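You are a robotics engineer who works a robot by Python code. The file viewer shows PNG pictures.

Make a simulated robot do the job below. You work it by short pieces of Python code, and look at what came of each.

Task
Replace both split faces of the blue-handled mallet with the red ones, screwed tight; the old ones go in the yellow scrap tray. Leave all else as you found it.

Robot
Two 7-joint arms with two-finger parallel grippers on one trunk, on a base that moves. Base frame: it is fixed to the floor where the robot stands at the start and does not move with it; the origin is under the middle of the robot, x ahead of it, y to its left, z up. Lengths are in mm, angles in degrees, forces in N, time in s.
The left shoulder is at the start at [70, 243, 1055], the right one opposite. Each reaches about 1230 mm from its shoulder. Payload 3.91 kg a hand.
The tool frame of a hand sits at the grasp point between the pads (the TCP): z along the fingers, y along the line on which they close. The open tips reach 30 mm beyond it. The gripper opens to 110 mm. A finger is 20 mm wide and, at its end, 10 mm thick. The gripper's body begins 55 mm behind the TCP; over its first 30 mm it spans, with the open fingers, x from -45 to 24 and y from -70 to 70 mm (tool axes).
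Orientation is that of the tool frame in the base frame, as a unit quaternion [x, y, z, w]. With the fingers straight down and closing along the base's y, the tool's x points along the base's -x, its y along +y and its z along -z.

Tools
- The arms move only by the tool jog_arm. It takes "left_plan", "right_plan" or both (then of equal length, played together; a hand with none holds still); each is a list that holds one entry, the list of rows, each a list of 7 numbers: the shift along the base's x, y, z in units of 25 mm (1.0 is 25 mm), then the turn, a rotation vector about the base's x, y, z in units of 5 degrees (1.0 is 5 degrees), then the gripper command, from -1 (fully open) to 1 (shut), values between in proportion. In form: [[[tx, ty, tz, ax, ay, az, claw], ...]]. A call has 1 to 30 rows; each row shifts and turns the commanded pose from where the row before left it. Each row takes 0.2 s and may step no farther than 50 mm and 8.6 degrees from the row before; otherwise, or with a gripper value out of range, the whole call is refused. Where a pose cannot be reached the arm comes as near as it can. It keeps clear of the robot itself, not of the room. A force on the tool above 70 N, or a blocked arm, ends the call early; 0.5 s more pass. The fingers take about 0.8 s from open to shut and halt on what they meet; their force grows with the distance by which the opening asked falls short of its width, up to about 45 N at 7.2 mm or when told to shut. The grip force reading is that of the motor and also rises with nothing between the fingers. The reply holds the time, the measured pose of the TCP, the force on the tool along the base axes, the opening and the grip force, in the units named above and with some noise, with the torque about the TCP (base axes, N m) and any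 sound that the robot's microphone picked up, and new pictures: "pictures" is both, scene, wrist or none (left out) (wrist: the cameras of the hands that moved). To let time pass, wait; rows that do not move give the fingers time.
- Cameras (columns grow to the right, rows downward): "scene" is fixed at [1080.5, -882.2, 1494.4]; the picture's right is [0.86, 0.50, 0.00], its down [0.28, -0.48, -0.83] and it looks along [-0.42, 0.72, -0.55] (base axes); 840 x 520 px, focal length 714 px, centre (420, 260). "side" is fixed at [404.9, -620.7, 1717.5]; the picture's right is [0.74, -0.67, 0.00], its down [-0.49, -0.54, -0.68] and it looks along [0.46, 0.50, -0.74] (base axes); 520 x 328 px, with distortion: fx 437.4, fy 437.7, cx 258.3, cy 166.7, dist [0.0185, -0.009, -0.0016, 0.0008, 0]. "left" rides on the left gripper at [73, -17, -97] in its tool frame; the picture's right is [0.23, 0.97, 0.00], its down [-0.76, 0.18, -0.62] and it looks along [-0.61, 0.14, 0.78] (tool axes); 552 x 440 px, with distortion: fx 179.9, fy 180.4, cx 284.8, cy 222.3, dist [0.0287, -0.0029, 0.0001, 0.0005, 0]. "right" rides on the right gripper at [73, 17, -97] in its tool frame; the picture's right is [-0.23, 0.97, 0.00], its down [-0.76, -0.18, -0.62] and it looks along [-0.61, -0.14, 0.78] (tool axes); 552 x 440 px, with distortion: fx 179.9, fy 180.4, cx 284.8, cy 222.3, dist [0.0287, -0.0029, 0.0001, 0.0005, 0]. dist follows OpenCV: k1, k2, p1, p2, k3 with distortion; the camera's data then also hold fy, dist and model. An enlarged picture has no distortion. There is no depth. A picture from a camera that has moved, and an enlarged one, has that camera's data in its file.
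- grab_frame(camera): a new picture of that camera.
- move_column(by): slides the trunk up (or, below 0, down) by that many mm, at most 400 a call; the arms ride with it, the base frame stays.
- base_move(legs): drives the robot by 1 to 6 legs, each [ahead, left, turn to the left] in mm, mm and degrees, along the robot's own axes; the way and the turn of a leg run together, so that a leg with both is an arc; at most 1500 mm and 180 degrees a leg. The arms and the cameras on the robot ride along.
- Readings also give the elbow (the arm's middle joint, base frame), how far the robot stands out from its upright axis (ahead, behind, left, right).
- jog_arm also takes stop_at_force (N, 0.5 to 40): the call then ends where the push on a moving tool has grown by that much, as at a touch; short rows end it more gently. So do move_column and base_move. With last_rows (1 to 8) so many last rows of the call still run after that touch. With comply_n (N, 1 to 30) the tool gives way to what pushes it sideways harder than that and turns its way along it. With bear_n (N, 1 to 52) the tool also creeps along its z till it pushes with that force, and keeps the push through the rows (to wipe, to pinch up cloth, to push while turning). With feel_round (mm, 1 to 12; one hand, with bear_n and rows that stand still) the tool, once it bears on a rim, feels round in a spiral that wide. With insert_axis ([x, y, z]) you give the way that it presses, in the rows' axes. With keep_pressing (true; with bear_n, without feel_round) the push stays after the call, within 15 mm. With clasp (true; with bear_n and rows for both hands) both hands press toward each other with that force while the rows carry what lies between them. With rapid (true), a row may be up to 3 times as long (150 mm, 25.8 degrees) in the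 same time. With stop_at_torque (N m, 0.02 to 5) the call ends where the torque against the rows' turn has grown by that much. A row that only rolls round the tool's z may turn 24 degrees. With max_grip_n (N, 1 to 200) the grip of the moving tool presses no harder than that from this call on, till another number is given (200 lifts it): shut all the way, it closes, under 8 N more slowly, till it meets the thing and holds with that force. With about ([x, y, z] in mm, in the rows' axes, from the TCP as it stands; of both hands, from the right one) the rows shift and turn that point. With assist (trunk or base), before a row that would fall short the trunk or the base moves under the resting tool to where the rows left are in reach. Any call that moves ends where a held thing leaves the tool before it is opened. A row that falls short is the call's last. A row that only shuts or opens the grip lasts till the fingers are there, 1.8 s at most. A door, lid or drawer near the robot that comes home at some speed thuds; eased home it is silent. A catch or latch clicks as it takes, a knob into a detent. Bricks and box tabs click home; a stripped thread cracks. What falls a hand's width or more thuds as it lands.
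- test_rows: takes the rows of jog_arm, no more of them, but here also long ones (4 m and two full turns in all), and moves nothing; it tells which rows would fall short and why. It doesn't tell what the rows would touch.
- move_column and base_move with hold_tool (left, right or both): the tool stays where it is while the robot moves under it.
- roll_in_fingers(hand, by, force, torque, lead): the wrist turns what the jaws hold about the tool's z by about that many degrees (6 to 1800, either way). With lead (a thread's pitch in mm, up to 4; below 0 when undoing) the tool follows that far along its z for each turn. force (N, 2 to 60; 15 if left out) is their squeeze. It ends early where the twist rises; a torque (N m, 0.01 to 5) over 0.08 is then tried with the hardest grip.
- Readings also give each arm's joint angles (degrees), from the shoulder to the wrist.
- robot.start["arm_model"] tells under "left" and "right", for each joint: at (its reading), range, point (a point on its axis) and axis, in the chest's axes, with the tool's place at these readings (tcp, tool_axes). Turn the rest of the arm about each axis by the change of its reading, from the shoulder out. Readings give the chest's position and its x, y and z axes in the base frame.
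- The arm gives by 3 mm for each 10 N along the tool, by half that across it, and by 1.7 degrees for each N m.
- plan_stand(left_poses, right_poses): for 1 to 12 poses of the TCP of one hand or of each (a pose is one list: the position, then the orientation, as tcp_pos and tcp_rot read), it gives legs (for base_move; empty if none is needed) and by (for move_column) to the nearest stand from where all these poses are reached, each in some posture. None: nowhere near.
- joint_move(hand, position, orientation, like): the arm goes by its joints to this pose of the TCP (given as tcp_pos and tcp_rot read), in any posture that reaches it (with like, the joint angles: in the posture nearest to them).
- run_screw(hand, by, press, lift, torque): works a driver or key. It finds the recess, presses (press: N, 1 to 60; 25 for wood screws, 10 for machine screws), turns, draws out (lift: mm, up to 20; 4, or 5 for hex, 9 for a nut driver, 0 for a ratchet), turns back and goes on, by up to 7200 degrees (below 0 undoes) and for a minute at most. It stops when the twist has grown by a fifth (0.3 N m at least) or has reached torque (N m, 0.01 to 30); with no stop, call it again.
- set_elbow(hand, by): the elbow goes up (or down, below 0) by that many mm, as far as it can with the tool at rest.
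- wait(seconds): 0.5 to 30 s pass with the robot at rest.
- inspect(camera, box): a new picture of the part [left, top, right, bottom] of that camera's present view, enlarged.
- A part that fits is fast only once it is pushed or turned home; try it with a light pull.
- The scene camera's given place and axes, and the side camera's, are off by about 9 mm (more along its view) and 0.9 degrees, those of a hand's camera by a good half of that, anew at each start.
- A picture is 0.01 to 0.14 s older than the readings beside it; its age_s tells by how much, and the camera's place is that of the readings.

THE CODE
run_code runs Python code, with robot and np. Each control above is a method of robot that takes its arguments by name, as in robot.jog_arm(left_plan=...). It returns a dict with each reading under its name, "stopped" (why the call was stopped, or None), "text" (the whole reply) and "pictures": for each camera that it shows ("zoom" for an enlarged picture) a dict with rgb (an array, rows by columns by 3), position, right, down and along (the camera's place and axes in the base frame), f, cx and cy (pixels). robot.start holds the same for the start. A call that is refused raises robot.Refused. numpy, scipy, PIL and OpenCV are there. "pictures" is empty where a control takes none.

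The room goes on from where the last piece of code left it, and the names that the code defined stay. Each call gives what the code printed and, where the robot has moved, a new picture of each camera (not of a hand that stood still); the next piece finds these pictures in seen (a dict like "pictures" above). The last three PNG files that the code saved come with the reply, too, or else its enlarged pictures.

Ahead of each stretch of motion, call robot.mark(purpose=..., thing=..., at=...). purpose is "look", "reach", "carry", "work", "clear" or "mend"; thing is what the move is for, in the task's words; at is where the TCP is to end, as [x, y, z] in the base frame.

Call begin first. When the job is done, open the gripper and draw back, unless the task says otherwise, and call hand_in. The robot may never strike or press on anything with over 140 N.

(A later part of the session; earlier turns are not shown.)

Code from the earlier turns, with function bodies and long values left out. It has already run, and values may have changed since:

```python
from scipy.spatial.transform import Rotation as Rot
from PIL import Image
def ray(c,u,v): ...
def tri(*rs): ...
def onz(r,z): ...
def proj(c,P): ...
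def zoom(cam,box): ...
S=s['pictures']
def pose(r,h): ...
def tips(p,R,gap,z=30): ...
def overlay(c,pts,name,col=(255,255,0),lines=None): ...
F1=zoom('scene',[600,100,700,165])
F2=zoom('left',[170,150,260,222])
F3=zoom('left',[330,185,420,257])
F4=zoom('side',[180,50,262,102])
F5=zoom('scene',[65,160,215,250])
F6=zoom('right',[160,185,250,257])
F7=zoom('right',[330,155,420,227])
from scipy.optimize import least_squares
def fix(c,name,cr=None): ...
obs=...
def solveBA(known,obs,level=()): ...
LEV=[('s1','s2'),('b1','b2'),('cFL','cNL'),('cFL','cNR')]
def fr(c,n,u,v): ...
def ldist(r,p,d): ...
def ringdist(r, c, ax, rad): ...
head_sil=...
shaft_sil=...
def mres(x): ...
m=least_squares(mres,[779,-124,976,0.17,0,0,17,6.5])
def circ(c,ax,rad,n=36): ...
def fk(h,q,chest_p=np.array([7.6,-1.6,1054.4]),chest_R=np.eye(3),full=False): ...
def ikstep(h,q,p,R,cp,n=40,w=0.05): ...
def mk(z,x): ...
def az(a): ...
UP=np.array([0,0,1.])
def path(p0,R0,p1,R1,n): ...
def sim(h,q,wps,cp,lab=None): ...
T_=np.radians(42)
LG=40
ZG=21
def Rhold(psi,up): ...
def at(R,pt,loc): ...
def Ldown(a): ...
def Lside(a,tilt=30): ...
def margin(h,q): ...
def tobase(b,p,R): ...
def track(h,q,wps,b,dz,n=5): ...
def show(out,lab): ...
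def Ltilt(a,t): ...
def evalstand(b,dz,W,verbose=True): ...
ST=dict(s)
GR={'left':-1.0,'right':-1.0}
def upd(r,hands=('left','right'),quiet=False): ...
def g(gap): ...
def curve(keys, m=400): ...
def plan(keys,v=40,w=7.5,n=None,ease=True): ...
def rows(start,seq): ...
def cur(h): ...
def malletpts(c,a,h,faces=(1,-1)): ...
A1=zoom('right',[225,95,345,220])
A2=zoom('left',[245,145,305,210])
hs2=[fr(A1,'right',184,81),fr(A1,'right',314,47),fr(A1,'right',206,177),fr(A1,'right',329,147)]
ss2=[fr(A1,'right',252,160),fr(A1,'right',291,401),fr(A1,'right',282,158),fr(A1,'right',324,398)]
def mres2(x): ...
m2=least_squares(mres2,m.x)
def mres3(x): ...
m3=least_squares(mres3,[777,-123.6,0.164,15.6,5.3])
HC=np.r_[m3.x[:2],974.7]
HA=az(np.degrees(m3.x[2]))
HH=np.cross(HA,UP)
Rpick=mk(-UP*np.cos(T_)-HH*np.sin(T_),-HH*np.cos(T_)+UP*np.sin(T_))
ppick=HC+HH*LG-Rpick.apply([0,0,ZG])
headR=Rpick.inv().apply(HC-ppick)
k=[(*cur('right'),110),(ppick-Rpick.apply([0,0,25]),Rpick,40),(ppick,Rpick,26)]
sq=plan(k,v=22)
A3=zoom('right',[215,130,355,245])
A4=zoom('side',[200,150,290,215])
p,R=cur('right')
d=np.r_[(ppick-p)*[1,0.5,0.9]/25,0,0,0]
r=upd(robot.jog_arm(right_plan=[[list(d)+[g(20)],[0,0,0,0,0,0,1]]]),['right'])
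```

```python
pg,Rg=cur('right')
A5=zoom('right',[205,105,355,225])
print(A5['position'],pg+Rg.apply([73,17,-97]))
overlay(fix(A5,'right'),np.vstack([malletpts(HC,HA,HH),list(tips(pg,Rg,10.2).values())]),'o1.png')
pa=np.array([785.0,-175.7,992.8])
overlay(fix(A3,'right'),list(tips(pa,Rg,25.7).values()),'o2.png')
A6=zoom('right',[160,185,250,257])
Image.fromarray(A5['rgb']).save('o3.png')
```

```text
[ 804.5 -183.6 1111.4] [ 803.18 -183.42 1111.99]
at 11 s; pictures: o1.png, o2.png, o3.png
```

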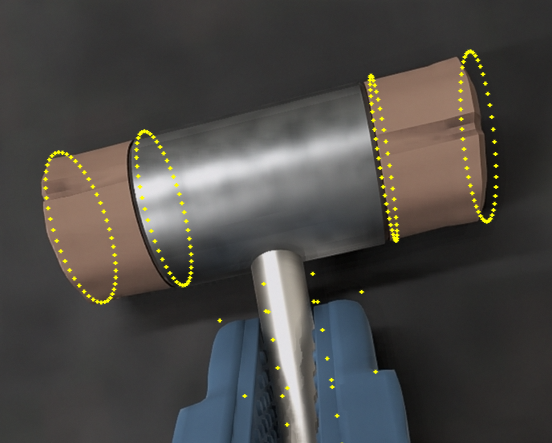

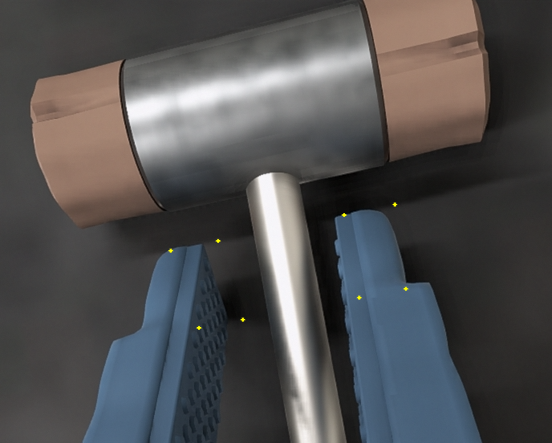

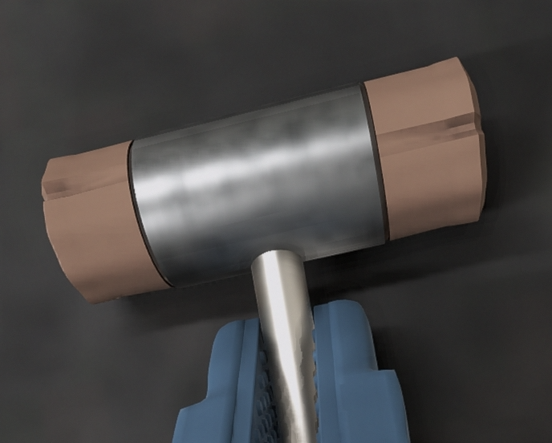

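```python
MT={}
for h,sg in(('left',-1),('right',1)):
    c_,s_=0.9738,0.2275*sg
    al=np.array([-0.6228*c_,-0.6228*s_,0.7824]);rt=np.array([-s_,c_,0]);dn=np.cross(al,rt)
    MT[h]=(np.array([75*c_,75*s_,-97.]),np.c_[rt,dn,al]);print(h,MT[h][1].T.round(4).tolist())
def tcp_from(c,h):
    M=np.c_[c['right'],c['down'],c['along']];R=Rot.from_matrix(M@np.linalg.inv(MT[h][1]))
    return np.array(c['position'])-R.apply(MT[h][0]),R
def true(h): return tcp_from(robot.grab_frame(camera=h)['pictures'][h],h)
for c,h in((S['left'],'left'),(S['right'],'right'),(A2,'left'),(A1,'right'),(A3,'right'),(A5,'right')):
    p,R=tcp_from(c,h);print(h,p,R.as_quat().round(4).tolist())
print(true('left')[0],true('left')[0],ST['left_tcp_pos'])
TL=tips(*tcp_from(S['left'],'left'),110);TR=tips(*tcp_from(S['right'],'right'),110);TA=tips(*tcp_from(A3,'right'),25.8)
known=[('scene',F1,TL[(1,1,'in')],(398,196)),('scene',F1,TL[(-1,1,'in')],(508,217)),
('scene',F5,TR[(1,1,'in')],(636,131)),('scene',F5,TR[(-1,1,'in')],(708,154)),('scene',F5,TR[(-1,-1,'in')],(210,431)),
('side',F4,TL[(1,1,'in')],(105,162)),('side',F4,TL[(-1,1,'in')],(145,141)),
('left',F2,TL[(1,-1,'in')],(326,131)),('left',F2,TL[(-1,-1,'in')],(321,272)),
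('left',F3,TL[(1,1,'in')],(196,105)),('left',F3,TL[(-1,1,'in')],(130,218)),
('right',F6,TR[(1,-1,'in')],(348,112)),('right',F6,TR[(-1,-1,'in')],(409,224)),
('right',F7,TR[(1,1,'in')],(164,123)),('right',F7,TR[(-1,1,'in')],(162,264)),
('right',A3,TA[(1,-1,'in')],(203,244)),('right',A3,TA[(1,1,'in')],(335,216))]
obs['s1'].append(('left',A2,(328.5,141)));obs['s2'].append(('left',A2,(167.5,337)))
P=solveBA(known,obs,LEV)
```

```text
left [[0.2275, 0.9738, 0.0], [-0.7619, 0.178, -0.6228], [-0.6065, 0.1417, 0.7824]]
right [[-0.2275, 0.9738, 0.0], [-0.7619, -0.178, -0.6228], [-0.6065, -0.1417, 0.7824]]
left [ 878.44   48.79 1112.62] [-0.0, 1.0, 0.0007, 0.0]
right [ 534.53 -511.46 1186.1 ] [-0.0, 1.0, 0.0, -0.0]
left [ 878.5    49.74 1263.26] [-0.0008, 1.0, 0.0019, -0.0]
right [ 799.18 -248.96 1073.74] [0.6025, 0.7123, 0.2336, -0.2739]
right [ 784.56 -175.51  993.58] [0.6057, 0.7121, 0.2299, -0.2705]
right [ 786.01 -176.78  990.38] [0.6042, 0.7133, 0.2293, -0.2711]
[ 878.5    49.74 1263.16] [ 878.5    49.74 1263.16] [879.8, 49.2, 1262.1]
scene [ -3.98   3.47 -14.93  -0.36  -0.71   0.38] [2.85 2.15 1.74 0.14 0.16 0.09]
side [-1.04  7.31  0.14 -0.83  0.14  0.22] [3.64 3.31 3.11 0.18 0.19 0.18]
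left [-5.48  0.18  0.52  0.46 -0.29 -0.47] [0.56 0.44 0.49 0.14 0.18 0.14]
right [-1.47 -3.07  0.44 -0.05  0.34 -0.29] [0.27 0.51 0.49 0.18 0.07 0.09]
s1 [945.26  53.01 988.83] [0.57 0.65 0.69]
b1 [945.24  52.6  980.16] [0.6  0.65 0.69]
s2 [1024.45   14.92  988.81] [0.68 0.71 0.7 ]
b2 [1024.32   14.68  980.15] [0.71 0.73 0.69]
cFL [1061.27  178.37  969.17] [0.81 1.09 0.74]
cFLb [1060.3   177.95  959.52] [0.83 1.17 0.95]
cNL [625.03 105.01 969.16] [0.86 1.54 0.78]
cNR [ 737.39 -548.16  969.16] [1.08 0.63 0.76]
butt [ 817.48 -357.89  974.51] [1.57 1.92 2.37]
fm [ 734.79 -133.78  978.12] [3.18 4.44 4.61]
res [-0.2 -0.5 -0.  -0.4 -1.3 -0.  -0.1  0.3  0.7 -0.1 -0.6  0.   0.4 -0.3  0.2 -0.3  0.4  0.8 -0.1 -0.8 -0.8  0.4 -0.2 -0.1  0.4  1.1  0.2 -0.4 -0.2  0.   1.4
 -1.  -1.7  0.2  0.9 -0.1 -0.4  0.   0.3 -0.2 -0.2  0.4 -0.4 -0.7  0.1 -0.1 -0.1  0.4 -0.   0.3  0.6  0.1 -0.4  0.3  0.1  0.9  0.2 -0.2 -0.6 -0.8 -0.1 -0.
  0.1 -0.1  0.   0.  -0.5  0.5  0.5 -0.5  0.4 -0.  -0.3  0.2  0.2  0.2  0.3  0.5 -0.  -0.   0.  -0.  -0.  -0.   0.   0.   0.  -0.   0.   0.1  0.8  0.   0.4
 -0.5  0.   0.   0.   0. ]
at 11 s; pictures: none, as the robot has not moved
```

```python
R1=np.array([945.2,52.8,980.0]);R2=np.array([1024.4,14.8,980.0]);TAB=960.0
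pg,Rg=tcp_from(A5,'right')
hs=[fr(A5,'right',136,140),fr(A5,'right',358,84),fr(A5,'right',178,288),fr(A5,'right',383,242)]
ss=[fr(A5,'right',251,264),fr(A5,'right',259,320),fr(A5,'right',303,258),fr(A5,'right',312,305)]
def mres4(x):
    c=np.r_[x[:2],TAB+16];a=az(x[2]);h=np.cross(a,UP)
    return [ldist(r,c,a)-x[3] for r in hs]+[ldist(r,c,h)-x[4] for r in ss]
m4=least_squares(mres4,[776,-123.6,9.4,15.6,5.3]);print(m4.x,m4.fun)
headR=Rg.inv().apply(np.r_[m4.x[:2],TAB+16]-pg);axR=Rg.inv().apply(az(m4.x[2]));hR=Rg.inv().apply(np.cross(az(m4.x[2]),UP));print(headR,axR,hR)
def handsph(h,gap):
    o=[]
    for sy in(1,-1):
        for z in np.arange(24,-56,-8):
            for x in(-4,4): o.append((x,sy*(gap/2+6),z,6.5))
        
    for y in np.arange(-55,56,15.7):
        for z in(-70,-90):
            for x in(-10,10): o.append((x,y,z,17))
    for y in(-10,10):
        for z in(-70,-85): o.append((-31,y,z,16))
    for z in(-120,-145,-170): o.append((0,0,z,43))
    o.append((0,0,-190,52));c=MT[h][0]-MT[h][1][:,2]*11
    o.append((*c,20));o.append((*(c*[.75,.75,1]+[0,0,-14]),12))
    return np.array(o,float)
def mallsph():
    o=[(*(headR+axR*t),17) for t in(-28,-14,0,14,28)]
    o+=[(*(headR+hR*t),6) for t in np.arange(20,105,8)]+[(*(headR+hR*t),14) for t in np.arange(112,232,12)]
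    return np.array(o)
def place(sp,p,R): return np.c_[R.apply(sp[:,:3])+p,sp[:,3]]
def caps(a,b,r): return np.c_[np.linspace(a,b,16),np.full(16,r)]
def mind(A,B): return (np.linalg.norm(A[:,None,:3]-B[None,:,:3],axis=2)-A[:,None,3]-B[None,:,3]).min()
def check(sl,sr,ql=None,qr=None,every=1,mallet=True):
    ql=np.array(ST['left_joint angles'] if ql is None else ql,float);qr=np.array(ST['right_joint angles'] if qr is None else qr,float)
    cp=np.array(ST['chest position'])+[10,-2,-10]
    for i,(a,b) in enumerate(zip(sl,sr)):
        ql,el,_,pl=ikstep('left',ql,a[0],a[1],cp,n=12,w=0.02);qr,er,_,pr=ikstep('right',qr,b[0],b[1],cp,n=12,w=0.02)
        HL=place(handsph('left',a[2]),*a[:2]);HR=place(handsph('right',b[2]),*b[:2]);M=place(mallsph(),*b[:2])
        FL=caps(pl[3],pl[5],50);FR=caps(pr[3],pr[5],50)
        if i%every==0 or i==len(sl)-1:
            print(i,'hand-hand %.0f Lhand-mallet %.0f Larm-R %.0f Rarm-L %.0f | table: L %.0f R %.0f mallet %.0f | mallet-Rarm %.0f | err %.0f %.0f'%(mind(HL,HR),mind(HL,M),mind(FL,np.vstack([HR,M,FR])),mind(FR,HL),(HL[:,2]-HL[:,3]).min()-TAB,(HR[:,2]-HR[:,3]).min()-TAB,(M[:,2]-M[:,3]).min()-TAB,mind(M,FR),el,er),ql.round(0).astype(int).tolist(),qr.round(0).astype(int).tolist())
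    return ql,qr
def pad(sq,n,front=0):
    sq=[sq[0]]*0+list(sq)
    return sq+[sq[-1]]*(n-len(sq))
W=np.array([790,-190,1110.]);PSI=55
def Rm_hold(psi,up):
    # hand orientation that stands the head's axis (as measured in the hand) upright
    R0=Rhold(psi,up);a=R0.apply(axR*up);v=np.cross(a,UP)
    return Rot.from_rotvec(v)*R0
RA=Rm_hold(PSI,1);pA=at(RA,W,headR)
kr=[(pg,Rg,0),(pg+[0,-3,50],Rg,0),(pA,RA,0)]
RLtop=Ldown(-50)
kl=[(*true('left'),110),(W+[0,25,135],RLtop,70),(W+[0,0,100],RLtop,56)]
sl=plan(kl,v=30);sr=plan(kr,v=25,w=6.5);print(len(sl),len(sr));n=max(len(sl),len(sr))
check(pad(sl,n),pad(sr,n),every=2)
print(robot.test_rows(left_plan=[rows(kl[0],pad(sl,n))],right_plan=[rows(kr[0],pad(sr,n))])['text'])
```

```text
[ 777.06 -124.64    9.92   15.38    5.56] [ 0.05 -0.05  0.08 -0.08 -0.18  0.18 -0.05  0.05]
[30.02 -0.24 45.88] [0.01 1.   0.  ] [-0.75  0.01 -0.66]
21 18
0 hand-hand 186 Lhand-mallet 257 Larm-R 329 Rarm-L 255 | table: L 272 R 16 mallet 12 | mallet-Rarm 92 | err 0 0 [98, 23, -74, 78, -86, 111, -119] [72, 51, -72, 100, 114, -71, 124]
2 hand-hand 170 Lhand-mallet 218 Larm-R 292 Rarm-L 246 | table: L 272 R 58 mallet 52 | mallet-Rarm 91 | err 0 0 [99, 24, -76, 81, -84, 109, -102] [74, 51, -70, 101, 114, -72, 124]
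4 hand-hand 179 Lhand-mallet 195 Larm-R 279 Rarm-L 255 | table: L 272 R 75 mallet 65 | mallet-Rarm 92 | err 0 0 [101, 24, -78, 83, -82, 108, -86] [73, 54, -68, 105, 110, -65, 119]
6 hand-hand 185 Lhand-mallet 173 Larm-R 271 Rarm-L 246 | table: L 271 R 91 mallet 76 | mallet-Rarm 92 | err 0 0 [102, 23, -80, 84, -80, 106, -69] [72, 57, -66, 109, 105, -57, 114]
8 hand-hand 181 Lhand-mallet 154 Larm-R 268 Rarm-L 239 | table: L 270 R 104 mallet 85 | mallet-Rarm 92 | err 0 0 [104, 22, -82, 85, -78, 104, -53] [69, 59, -64, 112, 102, -48, 108]
10 hand-hand 185 Lhand-mallet 137 Larm-R 269 Rarm-L 241 | table: L 268 R 106 mallet 92 | mallet-Rarm 92 | err 0 0 [105, 20, -84, 85, -76, 102, -37] [65, 62, -61, 114, 99, -39, 100]
12 hand-hand 169 Lhand-mallet 121 Larm-R 264 Rarm-L 251 | table: L 266 R 97 mallet 97 | mallet-Rarm 92 | err 0 0 [107, 18, -87, 84, -74, 100, -22] [61, 63, -59, 115, 99, -30, 90]
14 hand-hand 143 Lhand-mallet 96 Larm-R 251 Rarm-L 233 | table: L 263 R 88 mallet 102 | mallet-Rarm 92 | err 0 0 [108, 15, -89, 83, -73, 98, -6] [55, 64, -54, 116, 104, -21, 74]
16 hand-hand 119 Lhand-mallet 75 Larm-R 239 Rarm-L 216 | table: L 259 R 79 mallet 105 | mallet-Rarm 93 | err 0 0 [109, 12, -91, 81, -71, 96, 8] [45, 62, -44, 115, 115, -18, 52]
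18 hand-hand 87 Lhand-mallet 58 Larm-R 223 Rarm-L 184 | table: L 247 R 77 mallet 105 | mallet-Rarm 93 | err 0 0 [110, 8, -93, 79, -71, 94, 21] [42, 61, -40, 115, 117, -18, 48]
20 hand-hand 64 Lhand-mallet 35 Larm-R 195 Rarm-L 162 | table: L 220 R 77 mallet 105 | mallet-Rarm 93 | err 0 0 [109, 7, -94, 78, -71, 93, 21] [41, 61, -40, 115, 116, -18, 49]
every row is in reach
at 11 s; pictures: scene, side
```

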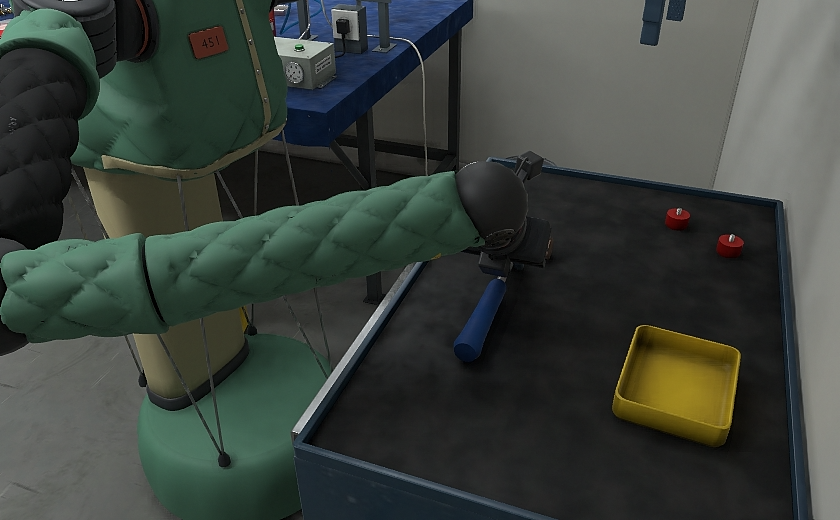

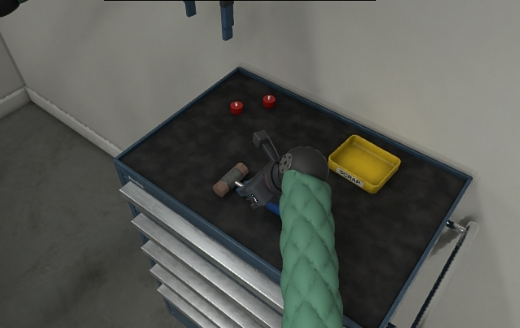

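```python
robot.mark(purpose='carry',thing='blue-handled mallet, head upright under the left hand',at=pA.tolist())
r=upd(robot.jog_arm(left_plan=[rows(kl[0],pad(sl,n))],right_plan=[rows(kr[0],pad(sr,n))]))
pl_,Rl_=true('left');pr_,Rr_=true('right');print(pl_,pr_,pA,'head',pr_+Rr_.apply(headR),Rr_.apply(axR))
B1=zoom('right',[205,105,355,225]);B2=zoom('left',[215,130,355,245]);B3=zoom('scene',[470,90,640,200])
def mnow(pr,Rr,faces=(1,-1)): return malletpts(pr+Rr.apply(headR),Rr.apply(axR),Rr.apply(hR),faces)
mp=mnow(pr_,Rr_)
overlay(fix(B1,'right'),mp,'o1.png');overlay(fix(B2,'left'),mp,'o2.png');overlay(fix(B3,'scene'),mp,'o3.png')
```

```text
t 16.2 stopped: None
  left [ 788.  -189.4 1211.6] z [-0.0, 0.004, -1.0] x [0.642, -0.767, -0.004] F [0.2, -0.6, 0.0] M [0.01, 0.0, 0.0] gap 56.5 gf 0.2
      q [110.3, 7.4, -95.6, 79.2, -70.3, 90.9, 20.9] elbow [578.9, 275.4, 1387.3]
  right [ 787.8 -244.4 1107.5] z [0.566, 0.824, 0.007] x [-0.824, 0.566, 0.016] F [-1.1, -0.3, -4.7] M [0.24, 0.12, -0.01] gap 10.2 gf 44.8
      q [41.1, 59.8, -39.4, 114.7, 117.0, -18.8, 46.7] elbow [281.4, -698.5, 1003.6]
  extra {"left joints allow a turn about the tool's z of": [190.0, -180.0], "right joints allow a turn about the tool's z of": [160.0, -230.0]}
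[ 788.01 -189.54 1212.13] [ 786.63 -245.49 1108.78] [ 788.28 -244.8  1109.84] head [ 788.04 -190.69 1109.45] [ 0.   -0.01  1.  ]
at 16 s; pictures: scene, right, left, side, o1.png, o2.png, o3.png
```

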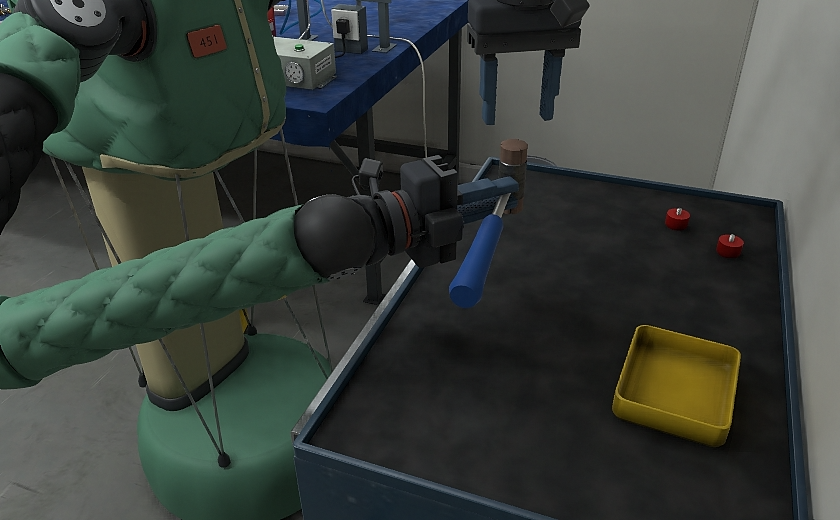

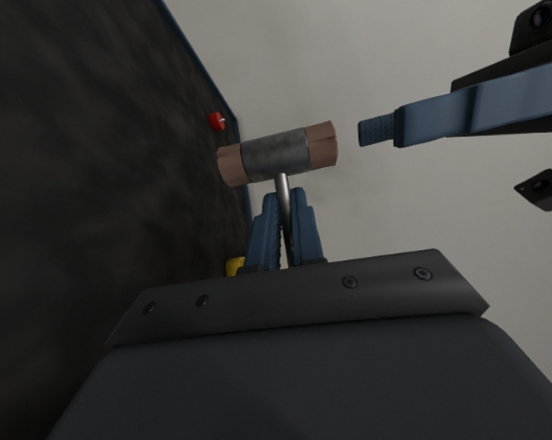

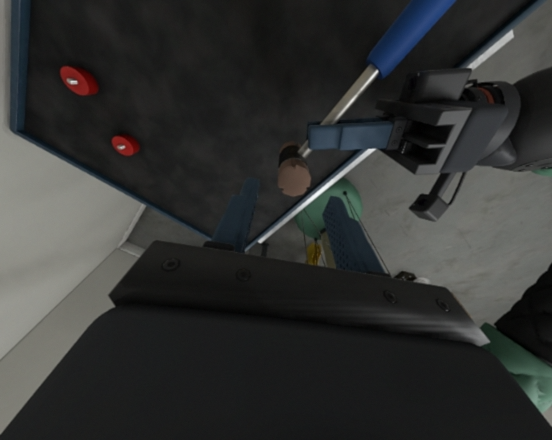

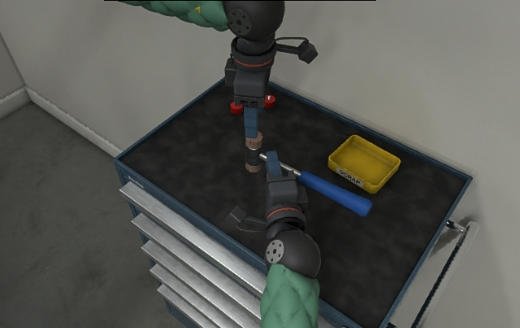

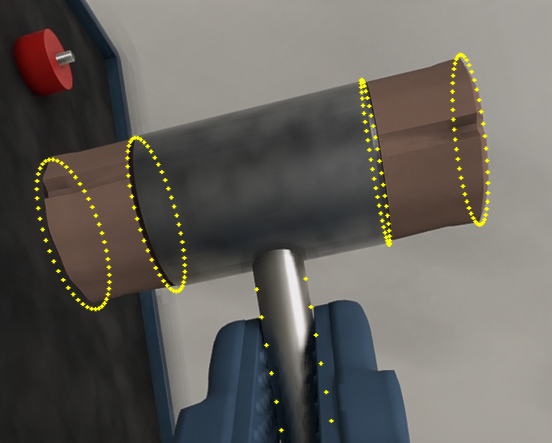

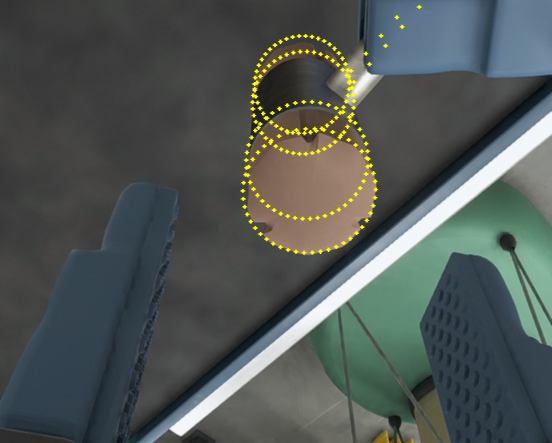

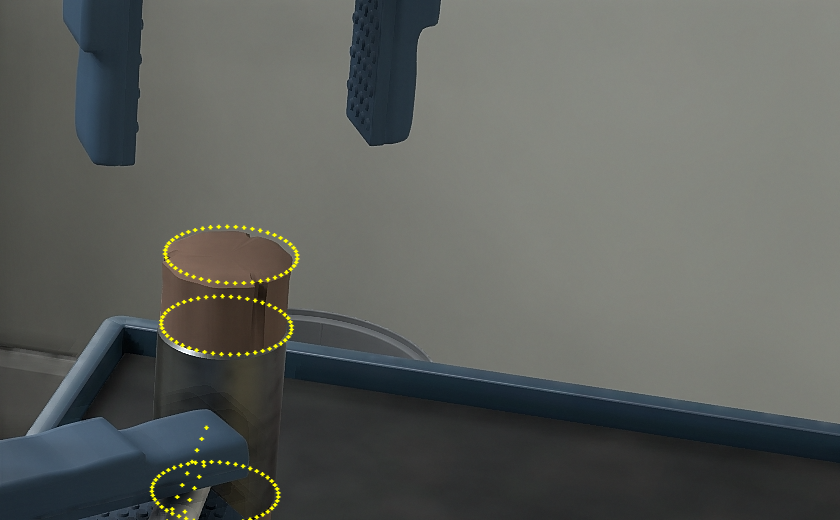

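```python
def go(h,keys,v=30,w=7.5,start=None,**kw):
    st=true(h) if start is None else start
    k=[(st[0],st[1],55*(1-GR[h]))]+keys
    rw=rows(k[0],plan(k,v=v,w=w));GR[h]=rw[-1][6]
    return upd(robot.jog_arm(**{h+'_plan':[rw]},**kw))
def still(h,gap,n=1,**kw):
    GR[h]=g(gap);return upd(robot.jog_arm(**{h+'_plan':[[[0,0,0,0,0,0,g(gap)]]*n]},**kw))
GR['left']=g(56);GR['right']=1
hd=pr_+Rr_.apply(headR)+[-0.2,0.3,0]
tgt=hd+[0,0,56.0]
robot.mark(purpose='reach',thing='first split face',at=tgt.tolist())
go('left',[(tgt,RLtop,44)],v=18)
pl_,Rl_=true('left');pr_,Rr_=true('right');print(pl_,tgt,'head',pr_+Rr_.apply(headR))
B1=zoom('right',[235,95,395,225]);B2=zoom('left',[225,150,365,265])
mp=mnow(pr_,Rr_)
overlay(fix(B1,'right'),np.vstack([mp,list(tips(pl_,Rl_,44).values())]),'o1.png');overlay(fix(B2,'left'),np.vstack([mp,list(tips(pl_,Rl_,44).values())]),'o2.png')
```

```text
t 17.7 stopped: None
  left [ 789.2 -189.5 1163.5] z [0.0, 0.0, -1.0] x [0.641, -0.768, 0.0] F [-0.2, 0.4, -0.1] M [-0.01, 0.02, -0.01] gap 48.7 gf 0.1
      q [107.7, 7.8, -97.0, 81.2, -72.5, 88.1, 22.0] elbow [588.7, 280.1, 1364.2]
  right [ 787.9 -244.5 1107.4] z [0.566, 0.824, 0.007] x [-0.824, 0.566, 0.016] F [0.5, 0.0, -5.2] M [0.24, 0.12, -0.02] gap 10.2 gf 44.8
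      q [41.1, 59.8, -39.4, 114.7, 117.1, -18.8, 46.7] elbow [281.4, -698.5, 1003.6]
  extra {"left joints allow a turn about the tool's z of": [190.0, -180.0]}
[ 788.28 -190.19 1164.93] [ 787.84 -190.39 1165.45] head [ 788.04 -190.79 1109.34]
at 18 s; pictures: scene, left, side, o1.png, o2.png
```

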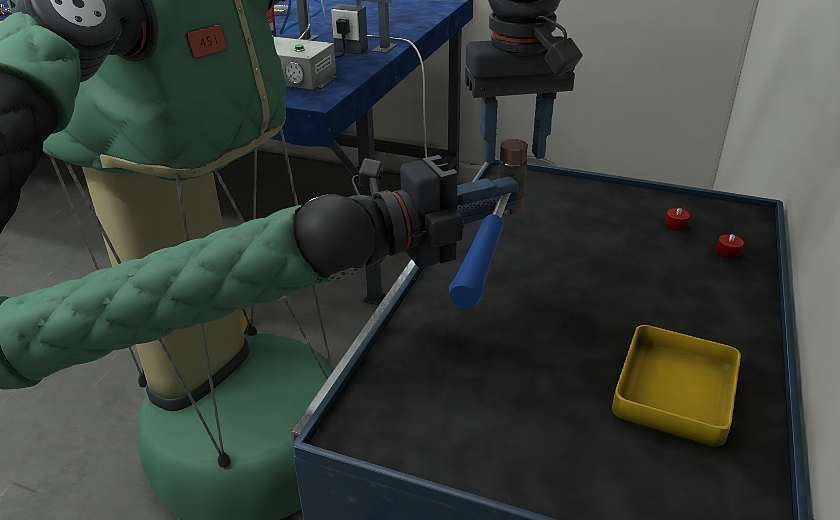

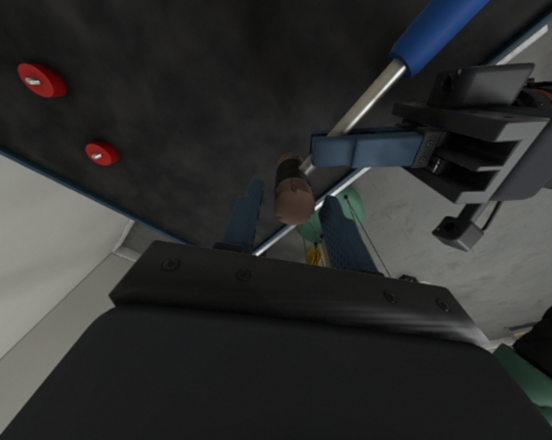

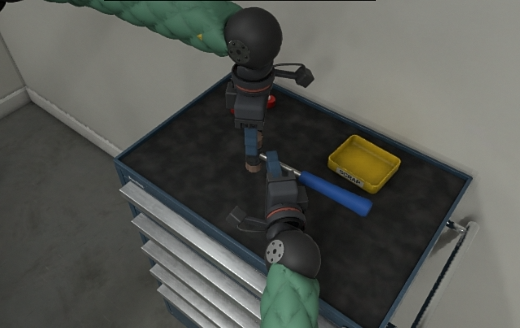

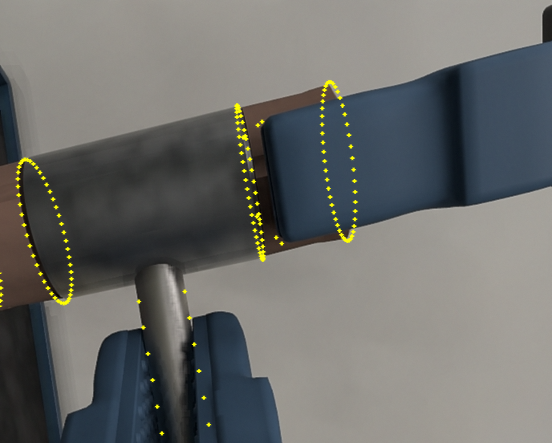

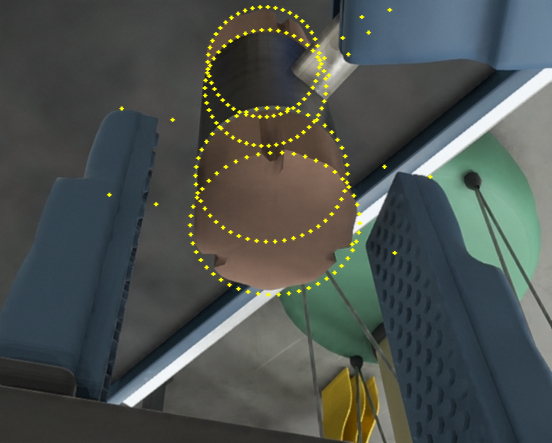

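```python
robot.mark(purpose='work',thing='unscrew the first split face',at=tgt.tolist())
r=still('left',0)
Fl=np.array(r['left_contact_force'])
if np.linalg.norm(Fl)<8:
    r=upd(robot.jog_arm(left_plan=[[[0,0,0,0,0,1,1]]*6],stop_at_torque=1.2))
    print(r['text'][:200])
B1=zoom('right',[235,95,395,225]);B2=zoom('left',[225,150,365,265])
pr_,Rr_=true('right');mp=mnow(pr_,Rr_)
overlay(fix(B1,'right'),mp,'o1.png');overlay(fix(B2,'left'),mp,'o2.png')
```

```text
t 18.8 stopped: None
  left [ 789.2 -189.7 1163.1] z [-0.002, -0.004, -1.0] x [0.642, -0.767, 0.002] F [-0.4, 0.4, 1.2] M [-0.01, 0.02, -0.01] gap 29.5 gf 44.7
      q [107.6, 7.9, -96.9, 81.2, -72.4, 87.9, 21.9] elbow [588.6, 279.0, 1366.7]
  right [ 788.3 -244.3 1107.2] z [0.567, 0.823, 0.005] x [-0.823, 0.567, 0.013] F [1.8, 0.3, -5.6] M [0.16, 0.12, -0.06] gap 10.2 gf 45.3
      q [41.4, 59.9, -39.7, 114.7, 116.8, -18.7, 47.0] elbow [285.3, -697.7, 1003.0]
  extra {'left_mean force': [-0.71, -0.01, 0.36], 'right_mean force': [0.43, 0.41, -5.33], "left joints allow a turn about the tool's z of": [190.0, -180.0]}
t 20.3 stopped: None
  left [ 787.3 -190.4 1164.2] z [0.002, 0.002, -1.0] x [0.939, -0.345, 0.002] F [-1.8, -1.8, 1.5] M [0.07, 0.0, -0.05] gap 29.5 gf 44.7
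      q [109.3, 7.5, -99.2, 81.1, -70.6, 86.5, 51.4] elbow [582.1, 274.9, 1380.0]
  right [ 788.7 -245.6 1106.8] z [0.572, 0.82, 0.006] x [-0.82, 0.572, 0.014] F [3.0, 1.1, -6.1] M [0.0, 0.33, -0.15] gap 10.2 gf 45.0
      q [41.4, 60.0, -40.0, 114.8, 116.4, -18.3, 47.2] elbow [284.8, -701.0, 1003.7]
  extra {"left joints allow a turn about the tool's z of": [220.0, -150.0]}
t: 20.3
left_tcp_pos: [787.3, -190.4, 1164.2]
left_tcp_rot: [0.984, -0.175, 0.001, -0.001]
left_contact_force: [-1.8, -1.8, 1.5]
left_moment: [0.07, 0.0, -0.05]
left_finger_gap: 29.5
left_grip_force:
at 20 s; pictures: scene, left, side, o1.png, o2.png
```

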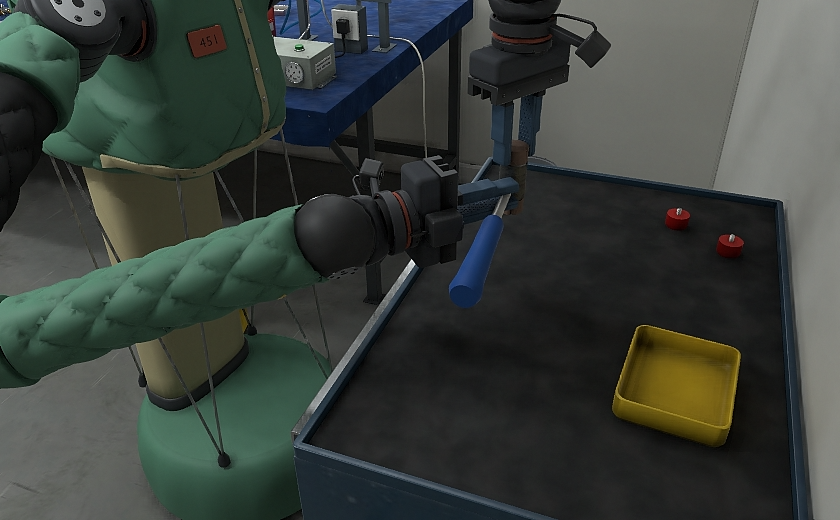

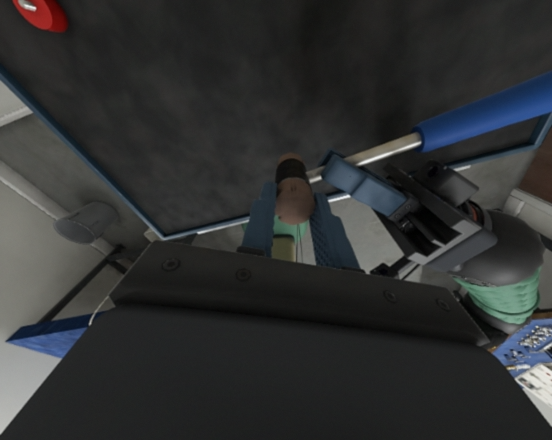

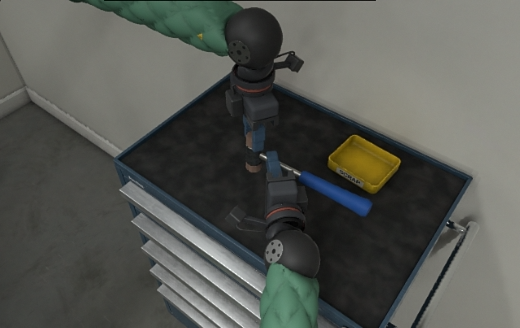

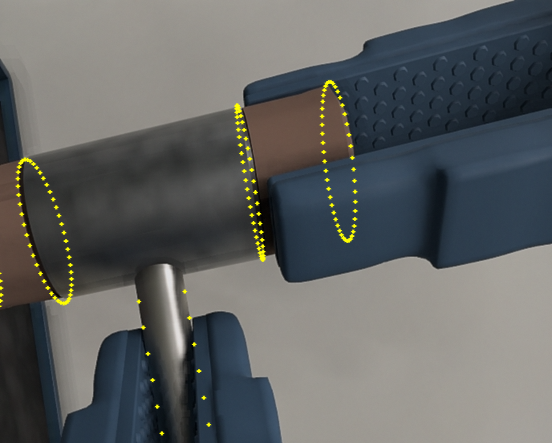

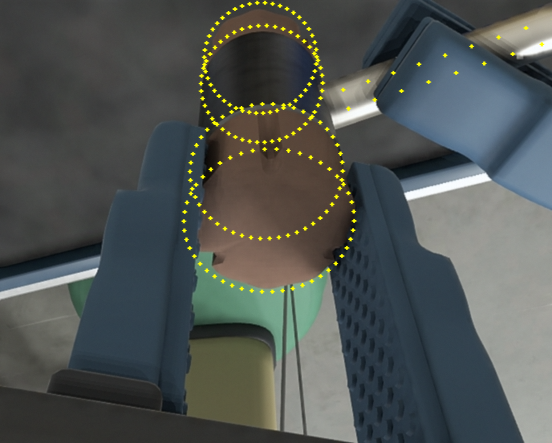

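```python
r=upd(robot.roll_in_fingers(hand='left',by=-720,force=20,lead=-1.0))
print(r['text'][:400])
B1=zoom('right',[270,105,370,185]);B2=zoom('left',[225,150,365,265])
pr_,Rr_=true('right');mp=mnow(pr_,Rr_);print(true('left')[0],pr_+Rr_.apply(headR))
overlay(fix(B1,'right'),mp,'o1.png');overlay(fix(B2,'left'),mp,'o2.png')
B3=zoom('scene',[475,125,555,175]);Image.fromarray(B3['rgb']).save('o3.png')
```

```text
t 80.5 stopped: None
  left [ 785.3 -191.7 1166.4] z [0.018, 0.009, -1.0] x [0.94, -0.341, 0.014] F [-0.6, -1.1, 0.0] M [0.02, 0.01, 0.02] gap 45.8 gf 0.0
      q [110.3, 7.4, -100.1, 81.8, -70.6, 85.7, 52.0] elbow [577.9, 275.8, 1386.1]
  right [ 784.4 -245.  1107.9] z [0.567, 0.824, 0.017] x [-0.824, 0.567, 0.008] F [0.1, -0.2, -4.6] M [0.21, 0.11, -0.02] gap 10.2 gf 44.9
      q [40.5, 59.8, -38.8, 115.0, 117.2, -18.6, 46.0] elbow [281.4, -695.6, 1003.9]
  extra {'left_mean force': [0.34, -0.21, 0.15], 'right_mean force': [-0.47, 0.17, -5.15], 'fingers rolled': -720.0, 'strokes': 6}
t: 80.5
left_tcp_pos: [785.3, -191.7, 1166.4]
left_tcp_rot: [0.985, -0.173, 0.008, -0.006]
left_contact_force: [-0.6, -1.1, 0.0]
left_mean force: [0.34, -0.21, 0.15]
left_moment: [0.02, 0.01, 0.02]
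left_finger_gap: 45.8
left_grip_force: 0.0
left_joint angles: [110.3, 7.4, -100.1, 81.8, -70.6, 85.7, 52.0]
left_elbow: [577.9, 275.8, 1386.1]
right_tcp_pos: [784.4, -245.0, 1107.9]
right_tcp_rot: [0.21
[ 783.34 -191.77 1167.69] [ 786.02 -189.56 1110.32]
at 81 s; pictures: scene, left, side, o1.png, o2.png, o3.png
```

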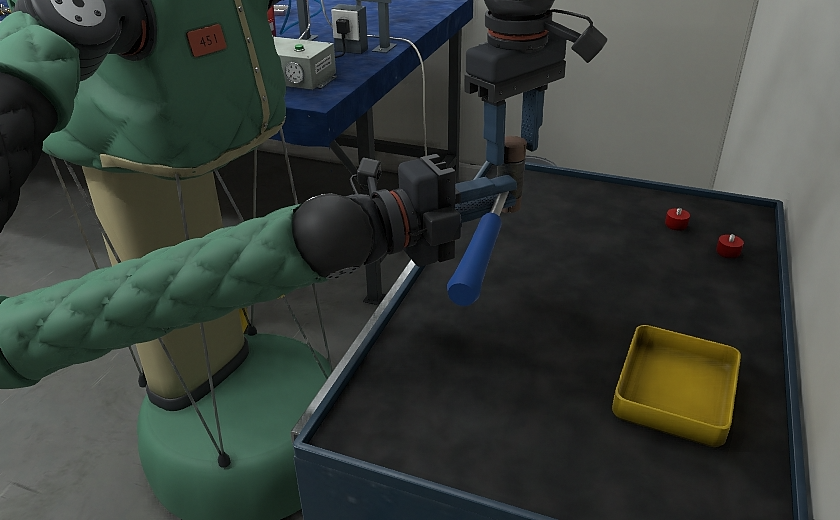

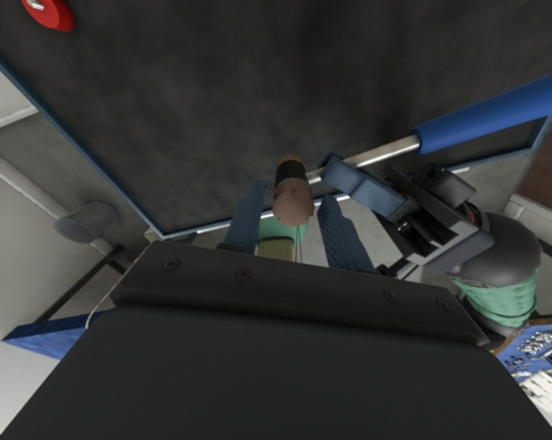

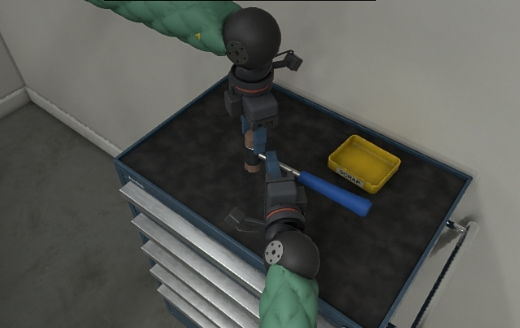

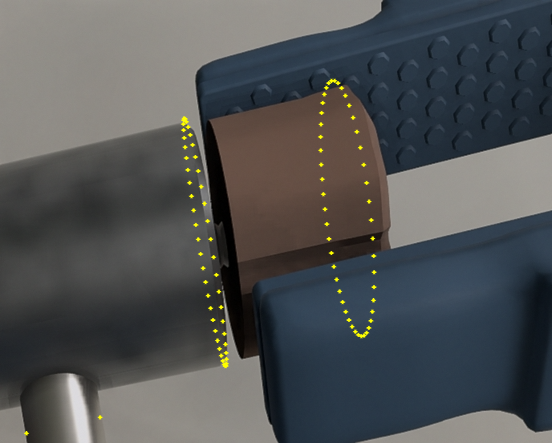

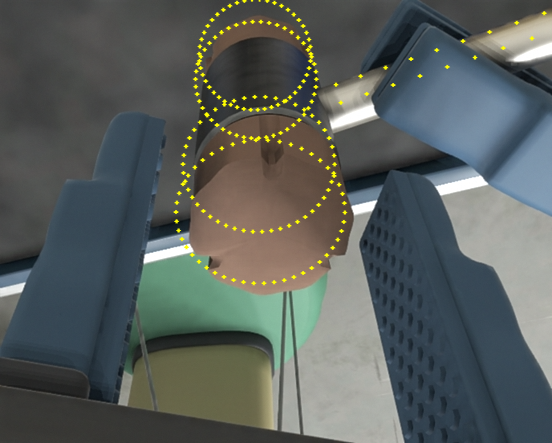

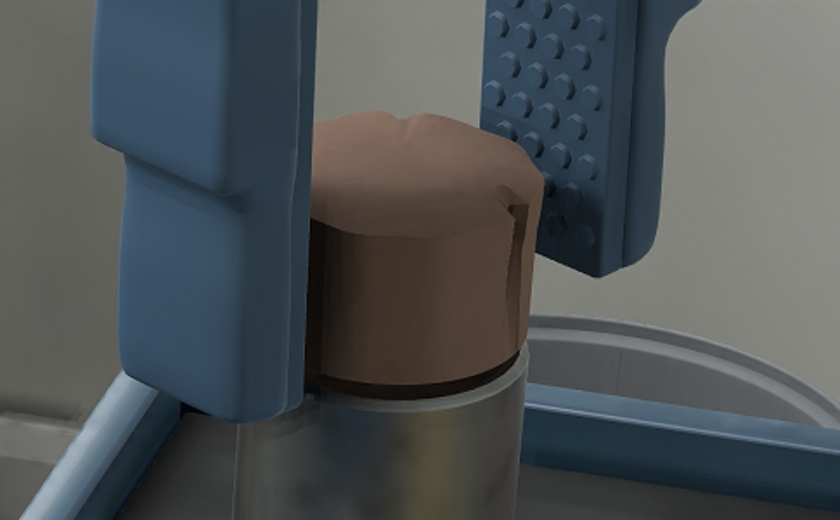

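```python
def toolcam(c,h):
    # the corrected camera in its own hand's tool frame
    d=dict(c);d['position']=MT[h][0];d['right'],d['down'],d['along']=MT[h][1].T
    return fix(d,h)
def axial(c,uv,p=None,a=None):
    p=headR if p is None else p;a=axR if a is None else a
    o,d=ray(toolcam(c,'right'),*uv)
    x=np.linalg.lstsq(np.c_[a,-d],o-p,rcond=None)[0];return round(x[0],2),round(ldist((o,d),p,a),2)
print('before',axial(A5,(364,81)),axial(A5,(387,240)),'steel',axial(A5,(360,83)),axial(A5,(384,242)),'other end',axial(A5,(131,141)),axial(A5,(172,288)))
print('now',axial(B1,(210,119)),axial(B1,(243,357)),'steel',axial(B1,(186,123)),axial(B1,(222,362)))
B4=zoom('right',[285,120,335,172]);Image.fromarray(B4['rgb']).save('o1.png')
```

```text
before (np.float64(23.97), np.float64(15.58)) (np.float64(23.29), np.float64(15.08)) steel (np.float64(23.15), np.float64(15.42)) (np.float64(22.61), np.float64(15.34)) other end (np.float64(-24.37), np.float64(15.47)) (np.float64(-24.49), np.float64(15.18))
now (np.float64(26.78), np.float64(15.11)) (np.float64(26.13), np.float64(15.35)) steel (np.float64(23.68), np.float64(15.35)) (np.float64(23.16), np.float64(15.4))
at 81 s; pictures: o1.png
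```

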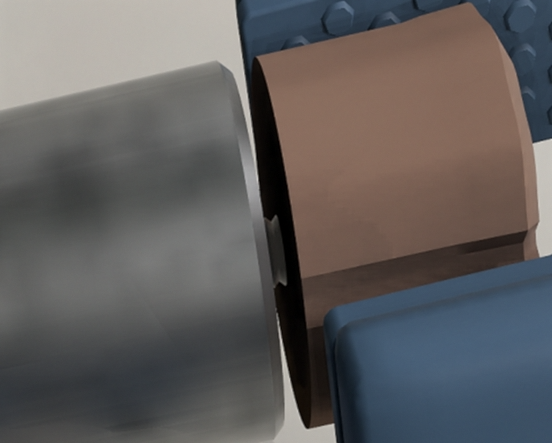

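```python
GR['left']=g(45.8)
pl_,Rl_=cur('left');zt=Rl_.apply([0,0,1])
def rollrows(ang,gap,zt,lead=0,step=23.5):
    n=int(np.ceil(abs(ang)/step));a=ang/n
    return [[float(x) for x in np.r_[zt*lead*a/360/25,zt*a/5,g(gap)]] for _ in range(n)]
for lead in(0,1):
    rw=rollrows(195,45.8,zt)+[[0,0,0,0,0,0,g(26)]]+rollrows(-325,26,zt,lead)
    try: print(len(rw),robot.test_rows(left_plan=[rw])['text'])
    except Exception as e: print(e)
# the face's place in the left tool frame
tc=toolcam(B2,'left')
sil=[ray(tc,200,150),ray(tc,203,110),ray(tc,322,95),ray(tc,335,135)]
def f(x): return [ldist(r_,np.array([x[0],x[1],40.]),np.array([0,0,1.]))-15.4 for r_ in sil]
print(least_squares(f,[0,0]).x)
for uv in[(268,109),(265,114)]: print(onz(ray(tc,*uv),32.5),onz(ray(tc,*uv),30.3))
```

```text
24 every row is in reach
24 every row is in reach
[-1.21  0.59]
[15.39 -3.92 32.5 ] [16.34 -4.23 30.3 ]
[14.23 -4.23 32.5 ] [15.2  -4.54 30.3 ]
at 81 s; pictures: scene, side
```

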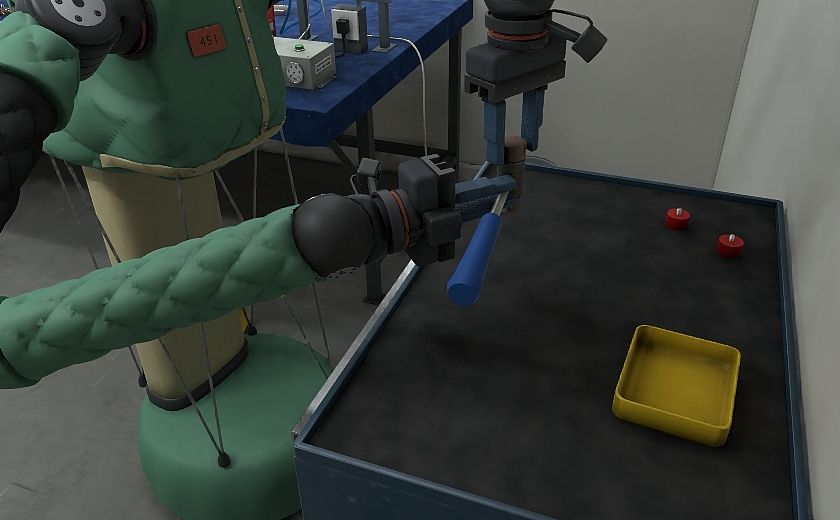

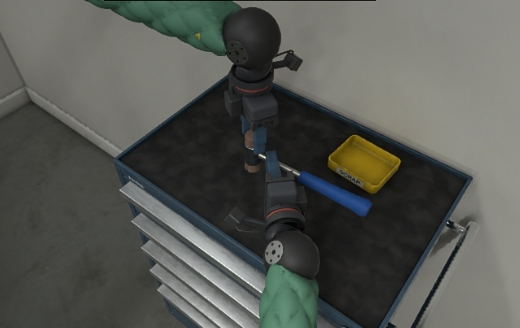

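```python
robot.mark(purpose='work',thing='unscrew the first split face',at=(pl_+[0,0,5]).tolist())
zw=-np.array([-0.006,-0.02,1]);zw/=np.linalg.norm(zw)
rv=np.cross(zt,zw);dp=-(zw-zt)*25
rw=[[float(x) for x in np.r_[dp/25,np.degrees(rv)/5,g(45.8)]]]+rollrows(195,45.8,zw)+[[0,0,0,0,0,0,g(26)]]+rollrows(-325,26,zw,1.0)
print(robot.test_rows(left_plan=[rw])['text'])
r=upd(robot.jog_arm(left_plan=[rw]));GR['left']=g(26)
B1=zoom('right',[270,105,370,185]);B2=zoom('left',[225,150,365,265])
```

```text
every row is in reach
t 87.1 stopped: None
  left [ 785.9 -193.3 1169. ] z [0.002, 0.023, -1.0] x [-0.35, 0.937, 0.021] F [-1.9, -2.1, 0.1] M [-0.1, 0.18, -0.03] gap 29.4 gf 21.3
      q [124.6, 1.6, -120.6, 80.8, -50.0, 72.6, 173.5] elbow [523.9, 224.7, 1500.2]
  right [ 783.6 -245.1 1108.4] z [0.57, 0.822, 0.018] x [-0.822, 0.569, 0.009] F [3.1, 1.9, -3.4] M [0.29, 0.1, -0.07] gap 10.2 gf 44.8
      q [40.7, 59.7, -39.1, 115.1, 116.8, -18.2, 46.3] elbow [284.7, -698.5, 1000.6]
  extra {"left joints allow a turn about the tool's z of": [350.0, -20.0]}
at 87 s; pictures: scene, left, side, 083_zoom.png, 084_zoom.png
```

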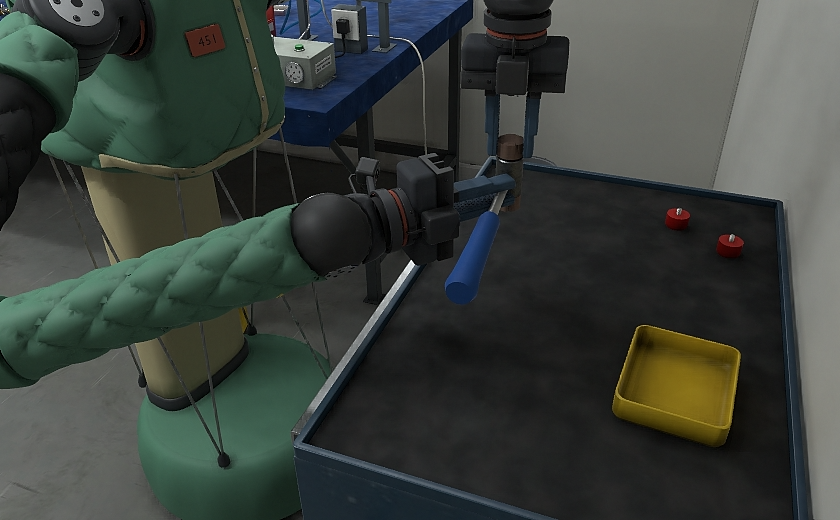

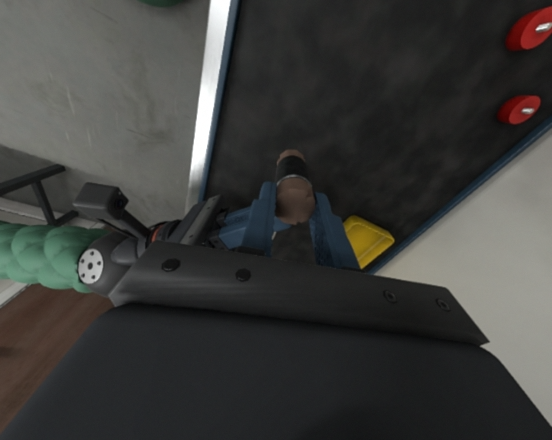

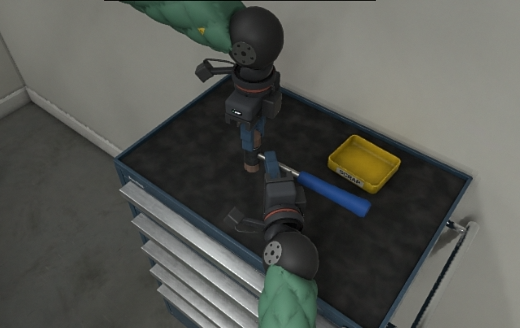

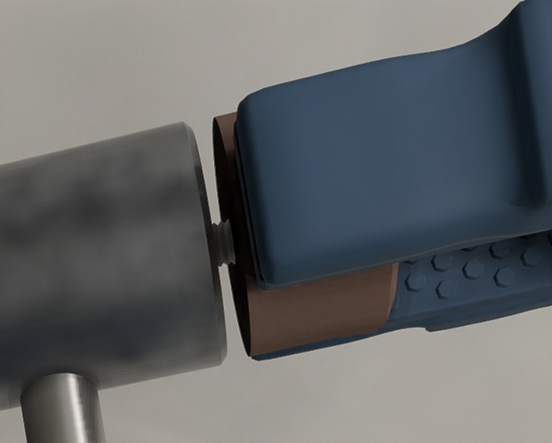

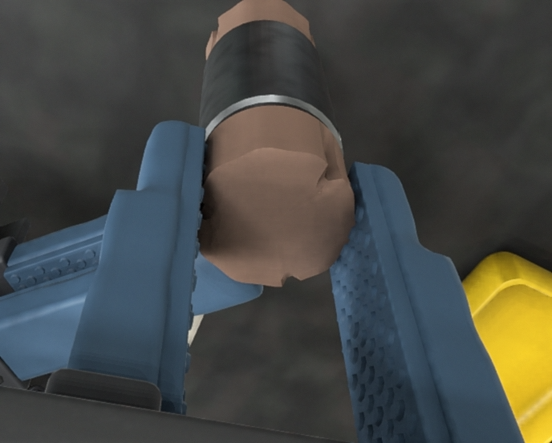

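```python
def yaw(h='left'):
    x=cur(h)[1].apply([1,0,0]);return np.degrees(np.arctan2(x[1],x[0]))
TURN=1075.
def ustroke(back,fwd,pull=1.5,drop=0,shift=(0,0,0),axis=None,grip=26):
    global TURN
    zt=cur('left')[1].apply([0,0,1]) if axis is None else axis
    rw=[[0,0,0,0,0,0,g(43)]]
    bk=rollrows(back,43,zt)
    for x in bk[:4]:
        x[:3]=[float(v) for v in (zt*drop+np.array(shift))/25/4]
    rw+=bk+[[0,0,0,0,0,0,g(grip)]]+rollrows(-fwd,grip,zt,1.0+pull*360/fwd)+[[0,0,0,0,0,0,g(grip)]]*2
    r=upd(robot.jog_arm(left_plan=[rw[:30]]));GR['left']=g(grip);TURN+=fwd;print('turns',TURN/360,len(rw))
    return r
r=ustroke(320,275,axis=zw,shift=(-0.5,0.7,0))
B1=zoom('right',[270,105,370,185]);B2=zoom('left',[225,150,365,265])
```

```text
t 94.1 stopped: None
  left [ 786.4 -190.8 1169.7] z [0.003, 0.018, -1.0] x [0.419, 0.908, 0.018] F [0.0, -0.4, -1.9] M [-0.05, 0.03, -0.03] gap 29.4 gf 22.0
      q [119.6, 4.4, -113.1, 81.1, -57.9, 77.5, 132.1] elbow [548.6, 249.3, 1462.2]
  right [ 784.4 -243.9 1109.7] z [0.565, 0.825, 0.019] x [-0.825, 0.565, 0.009] F [-0.6, -1.3, -2.2] M [0.4, 0.05, 0.02] gap 10.2 gf 45.0
      q [40.2, 59.6, -38.6, 115.0, 117.4, -18.6, 45.7] elbow [282.3, -696.2, 1002.4]
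  extra {'left_mean force': [-0.14, -0.16, -3.16], 'right_mean force': [-0.14, 0.03, -2.04], "left joints allow a turn about the tool's z of": [310.0, -60.0]}
turns 3.75 30
at 94 s; pictures: scene, left, side, 087_zoom.png, 088_zoom.png
```

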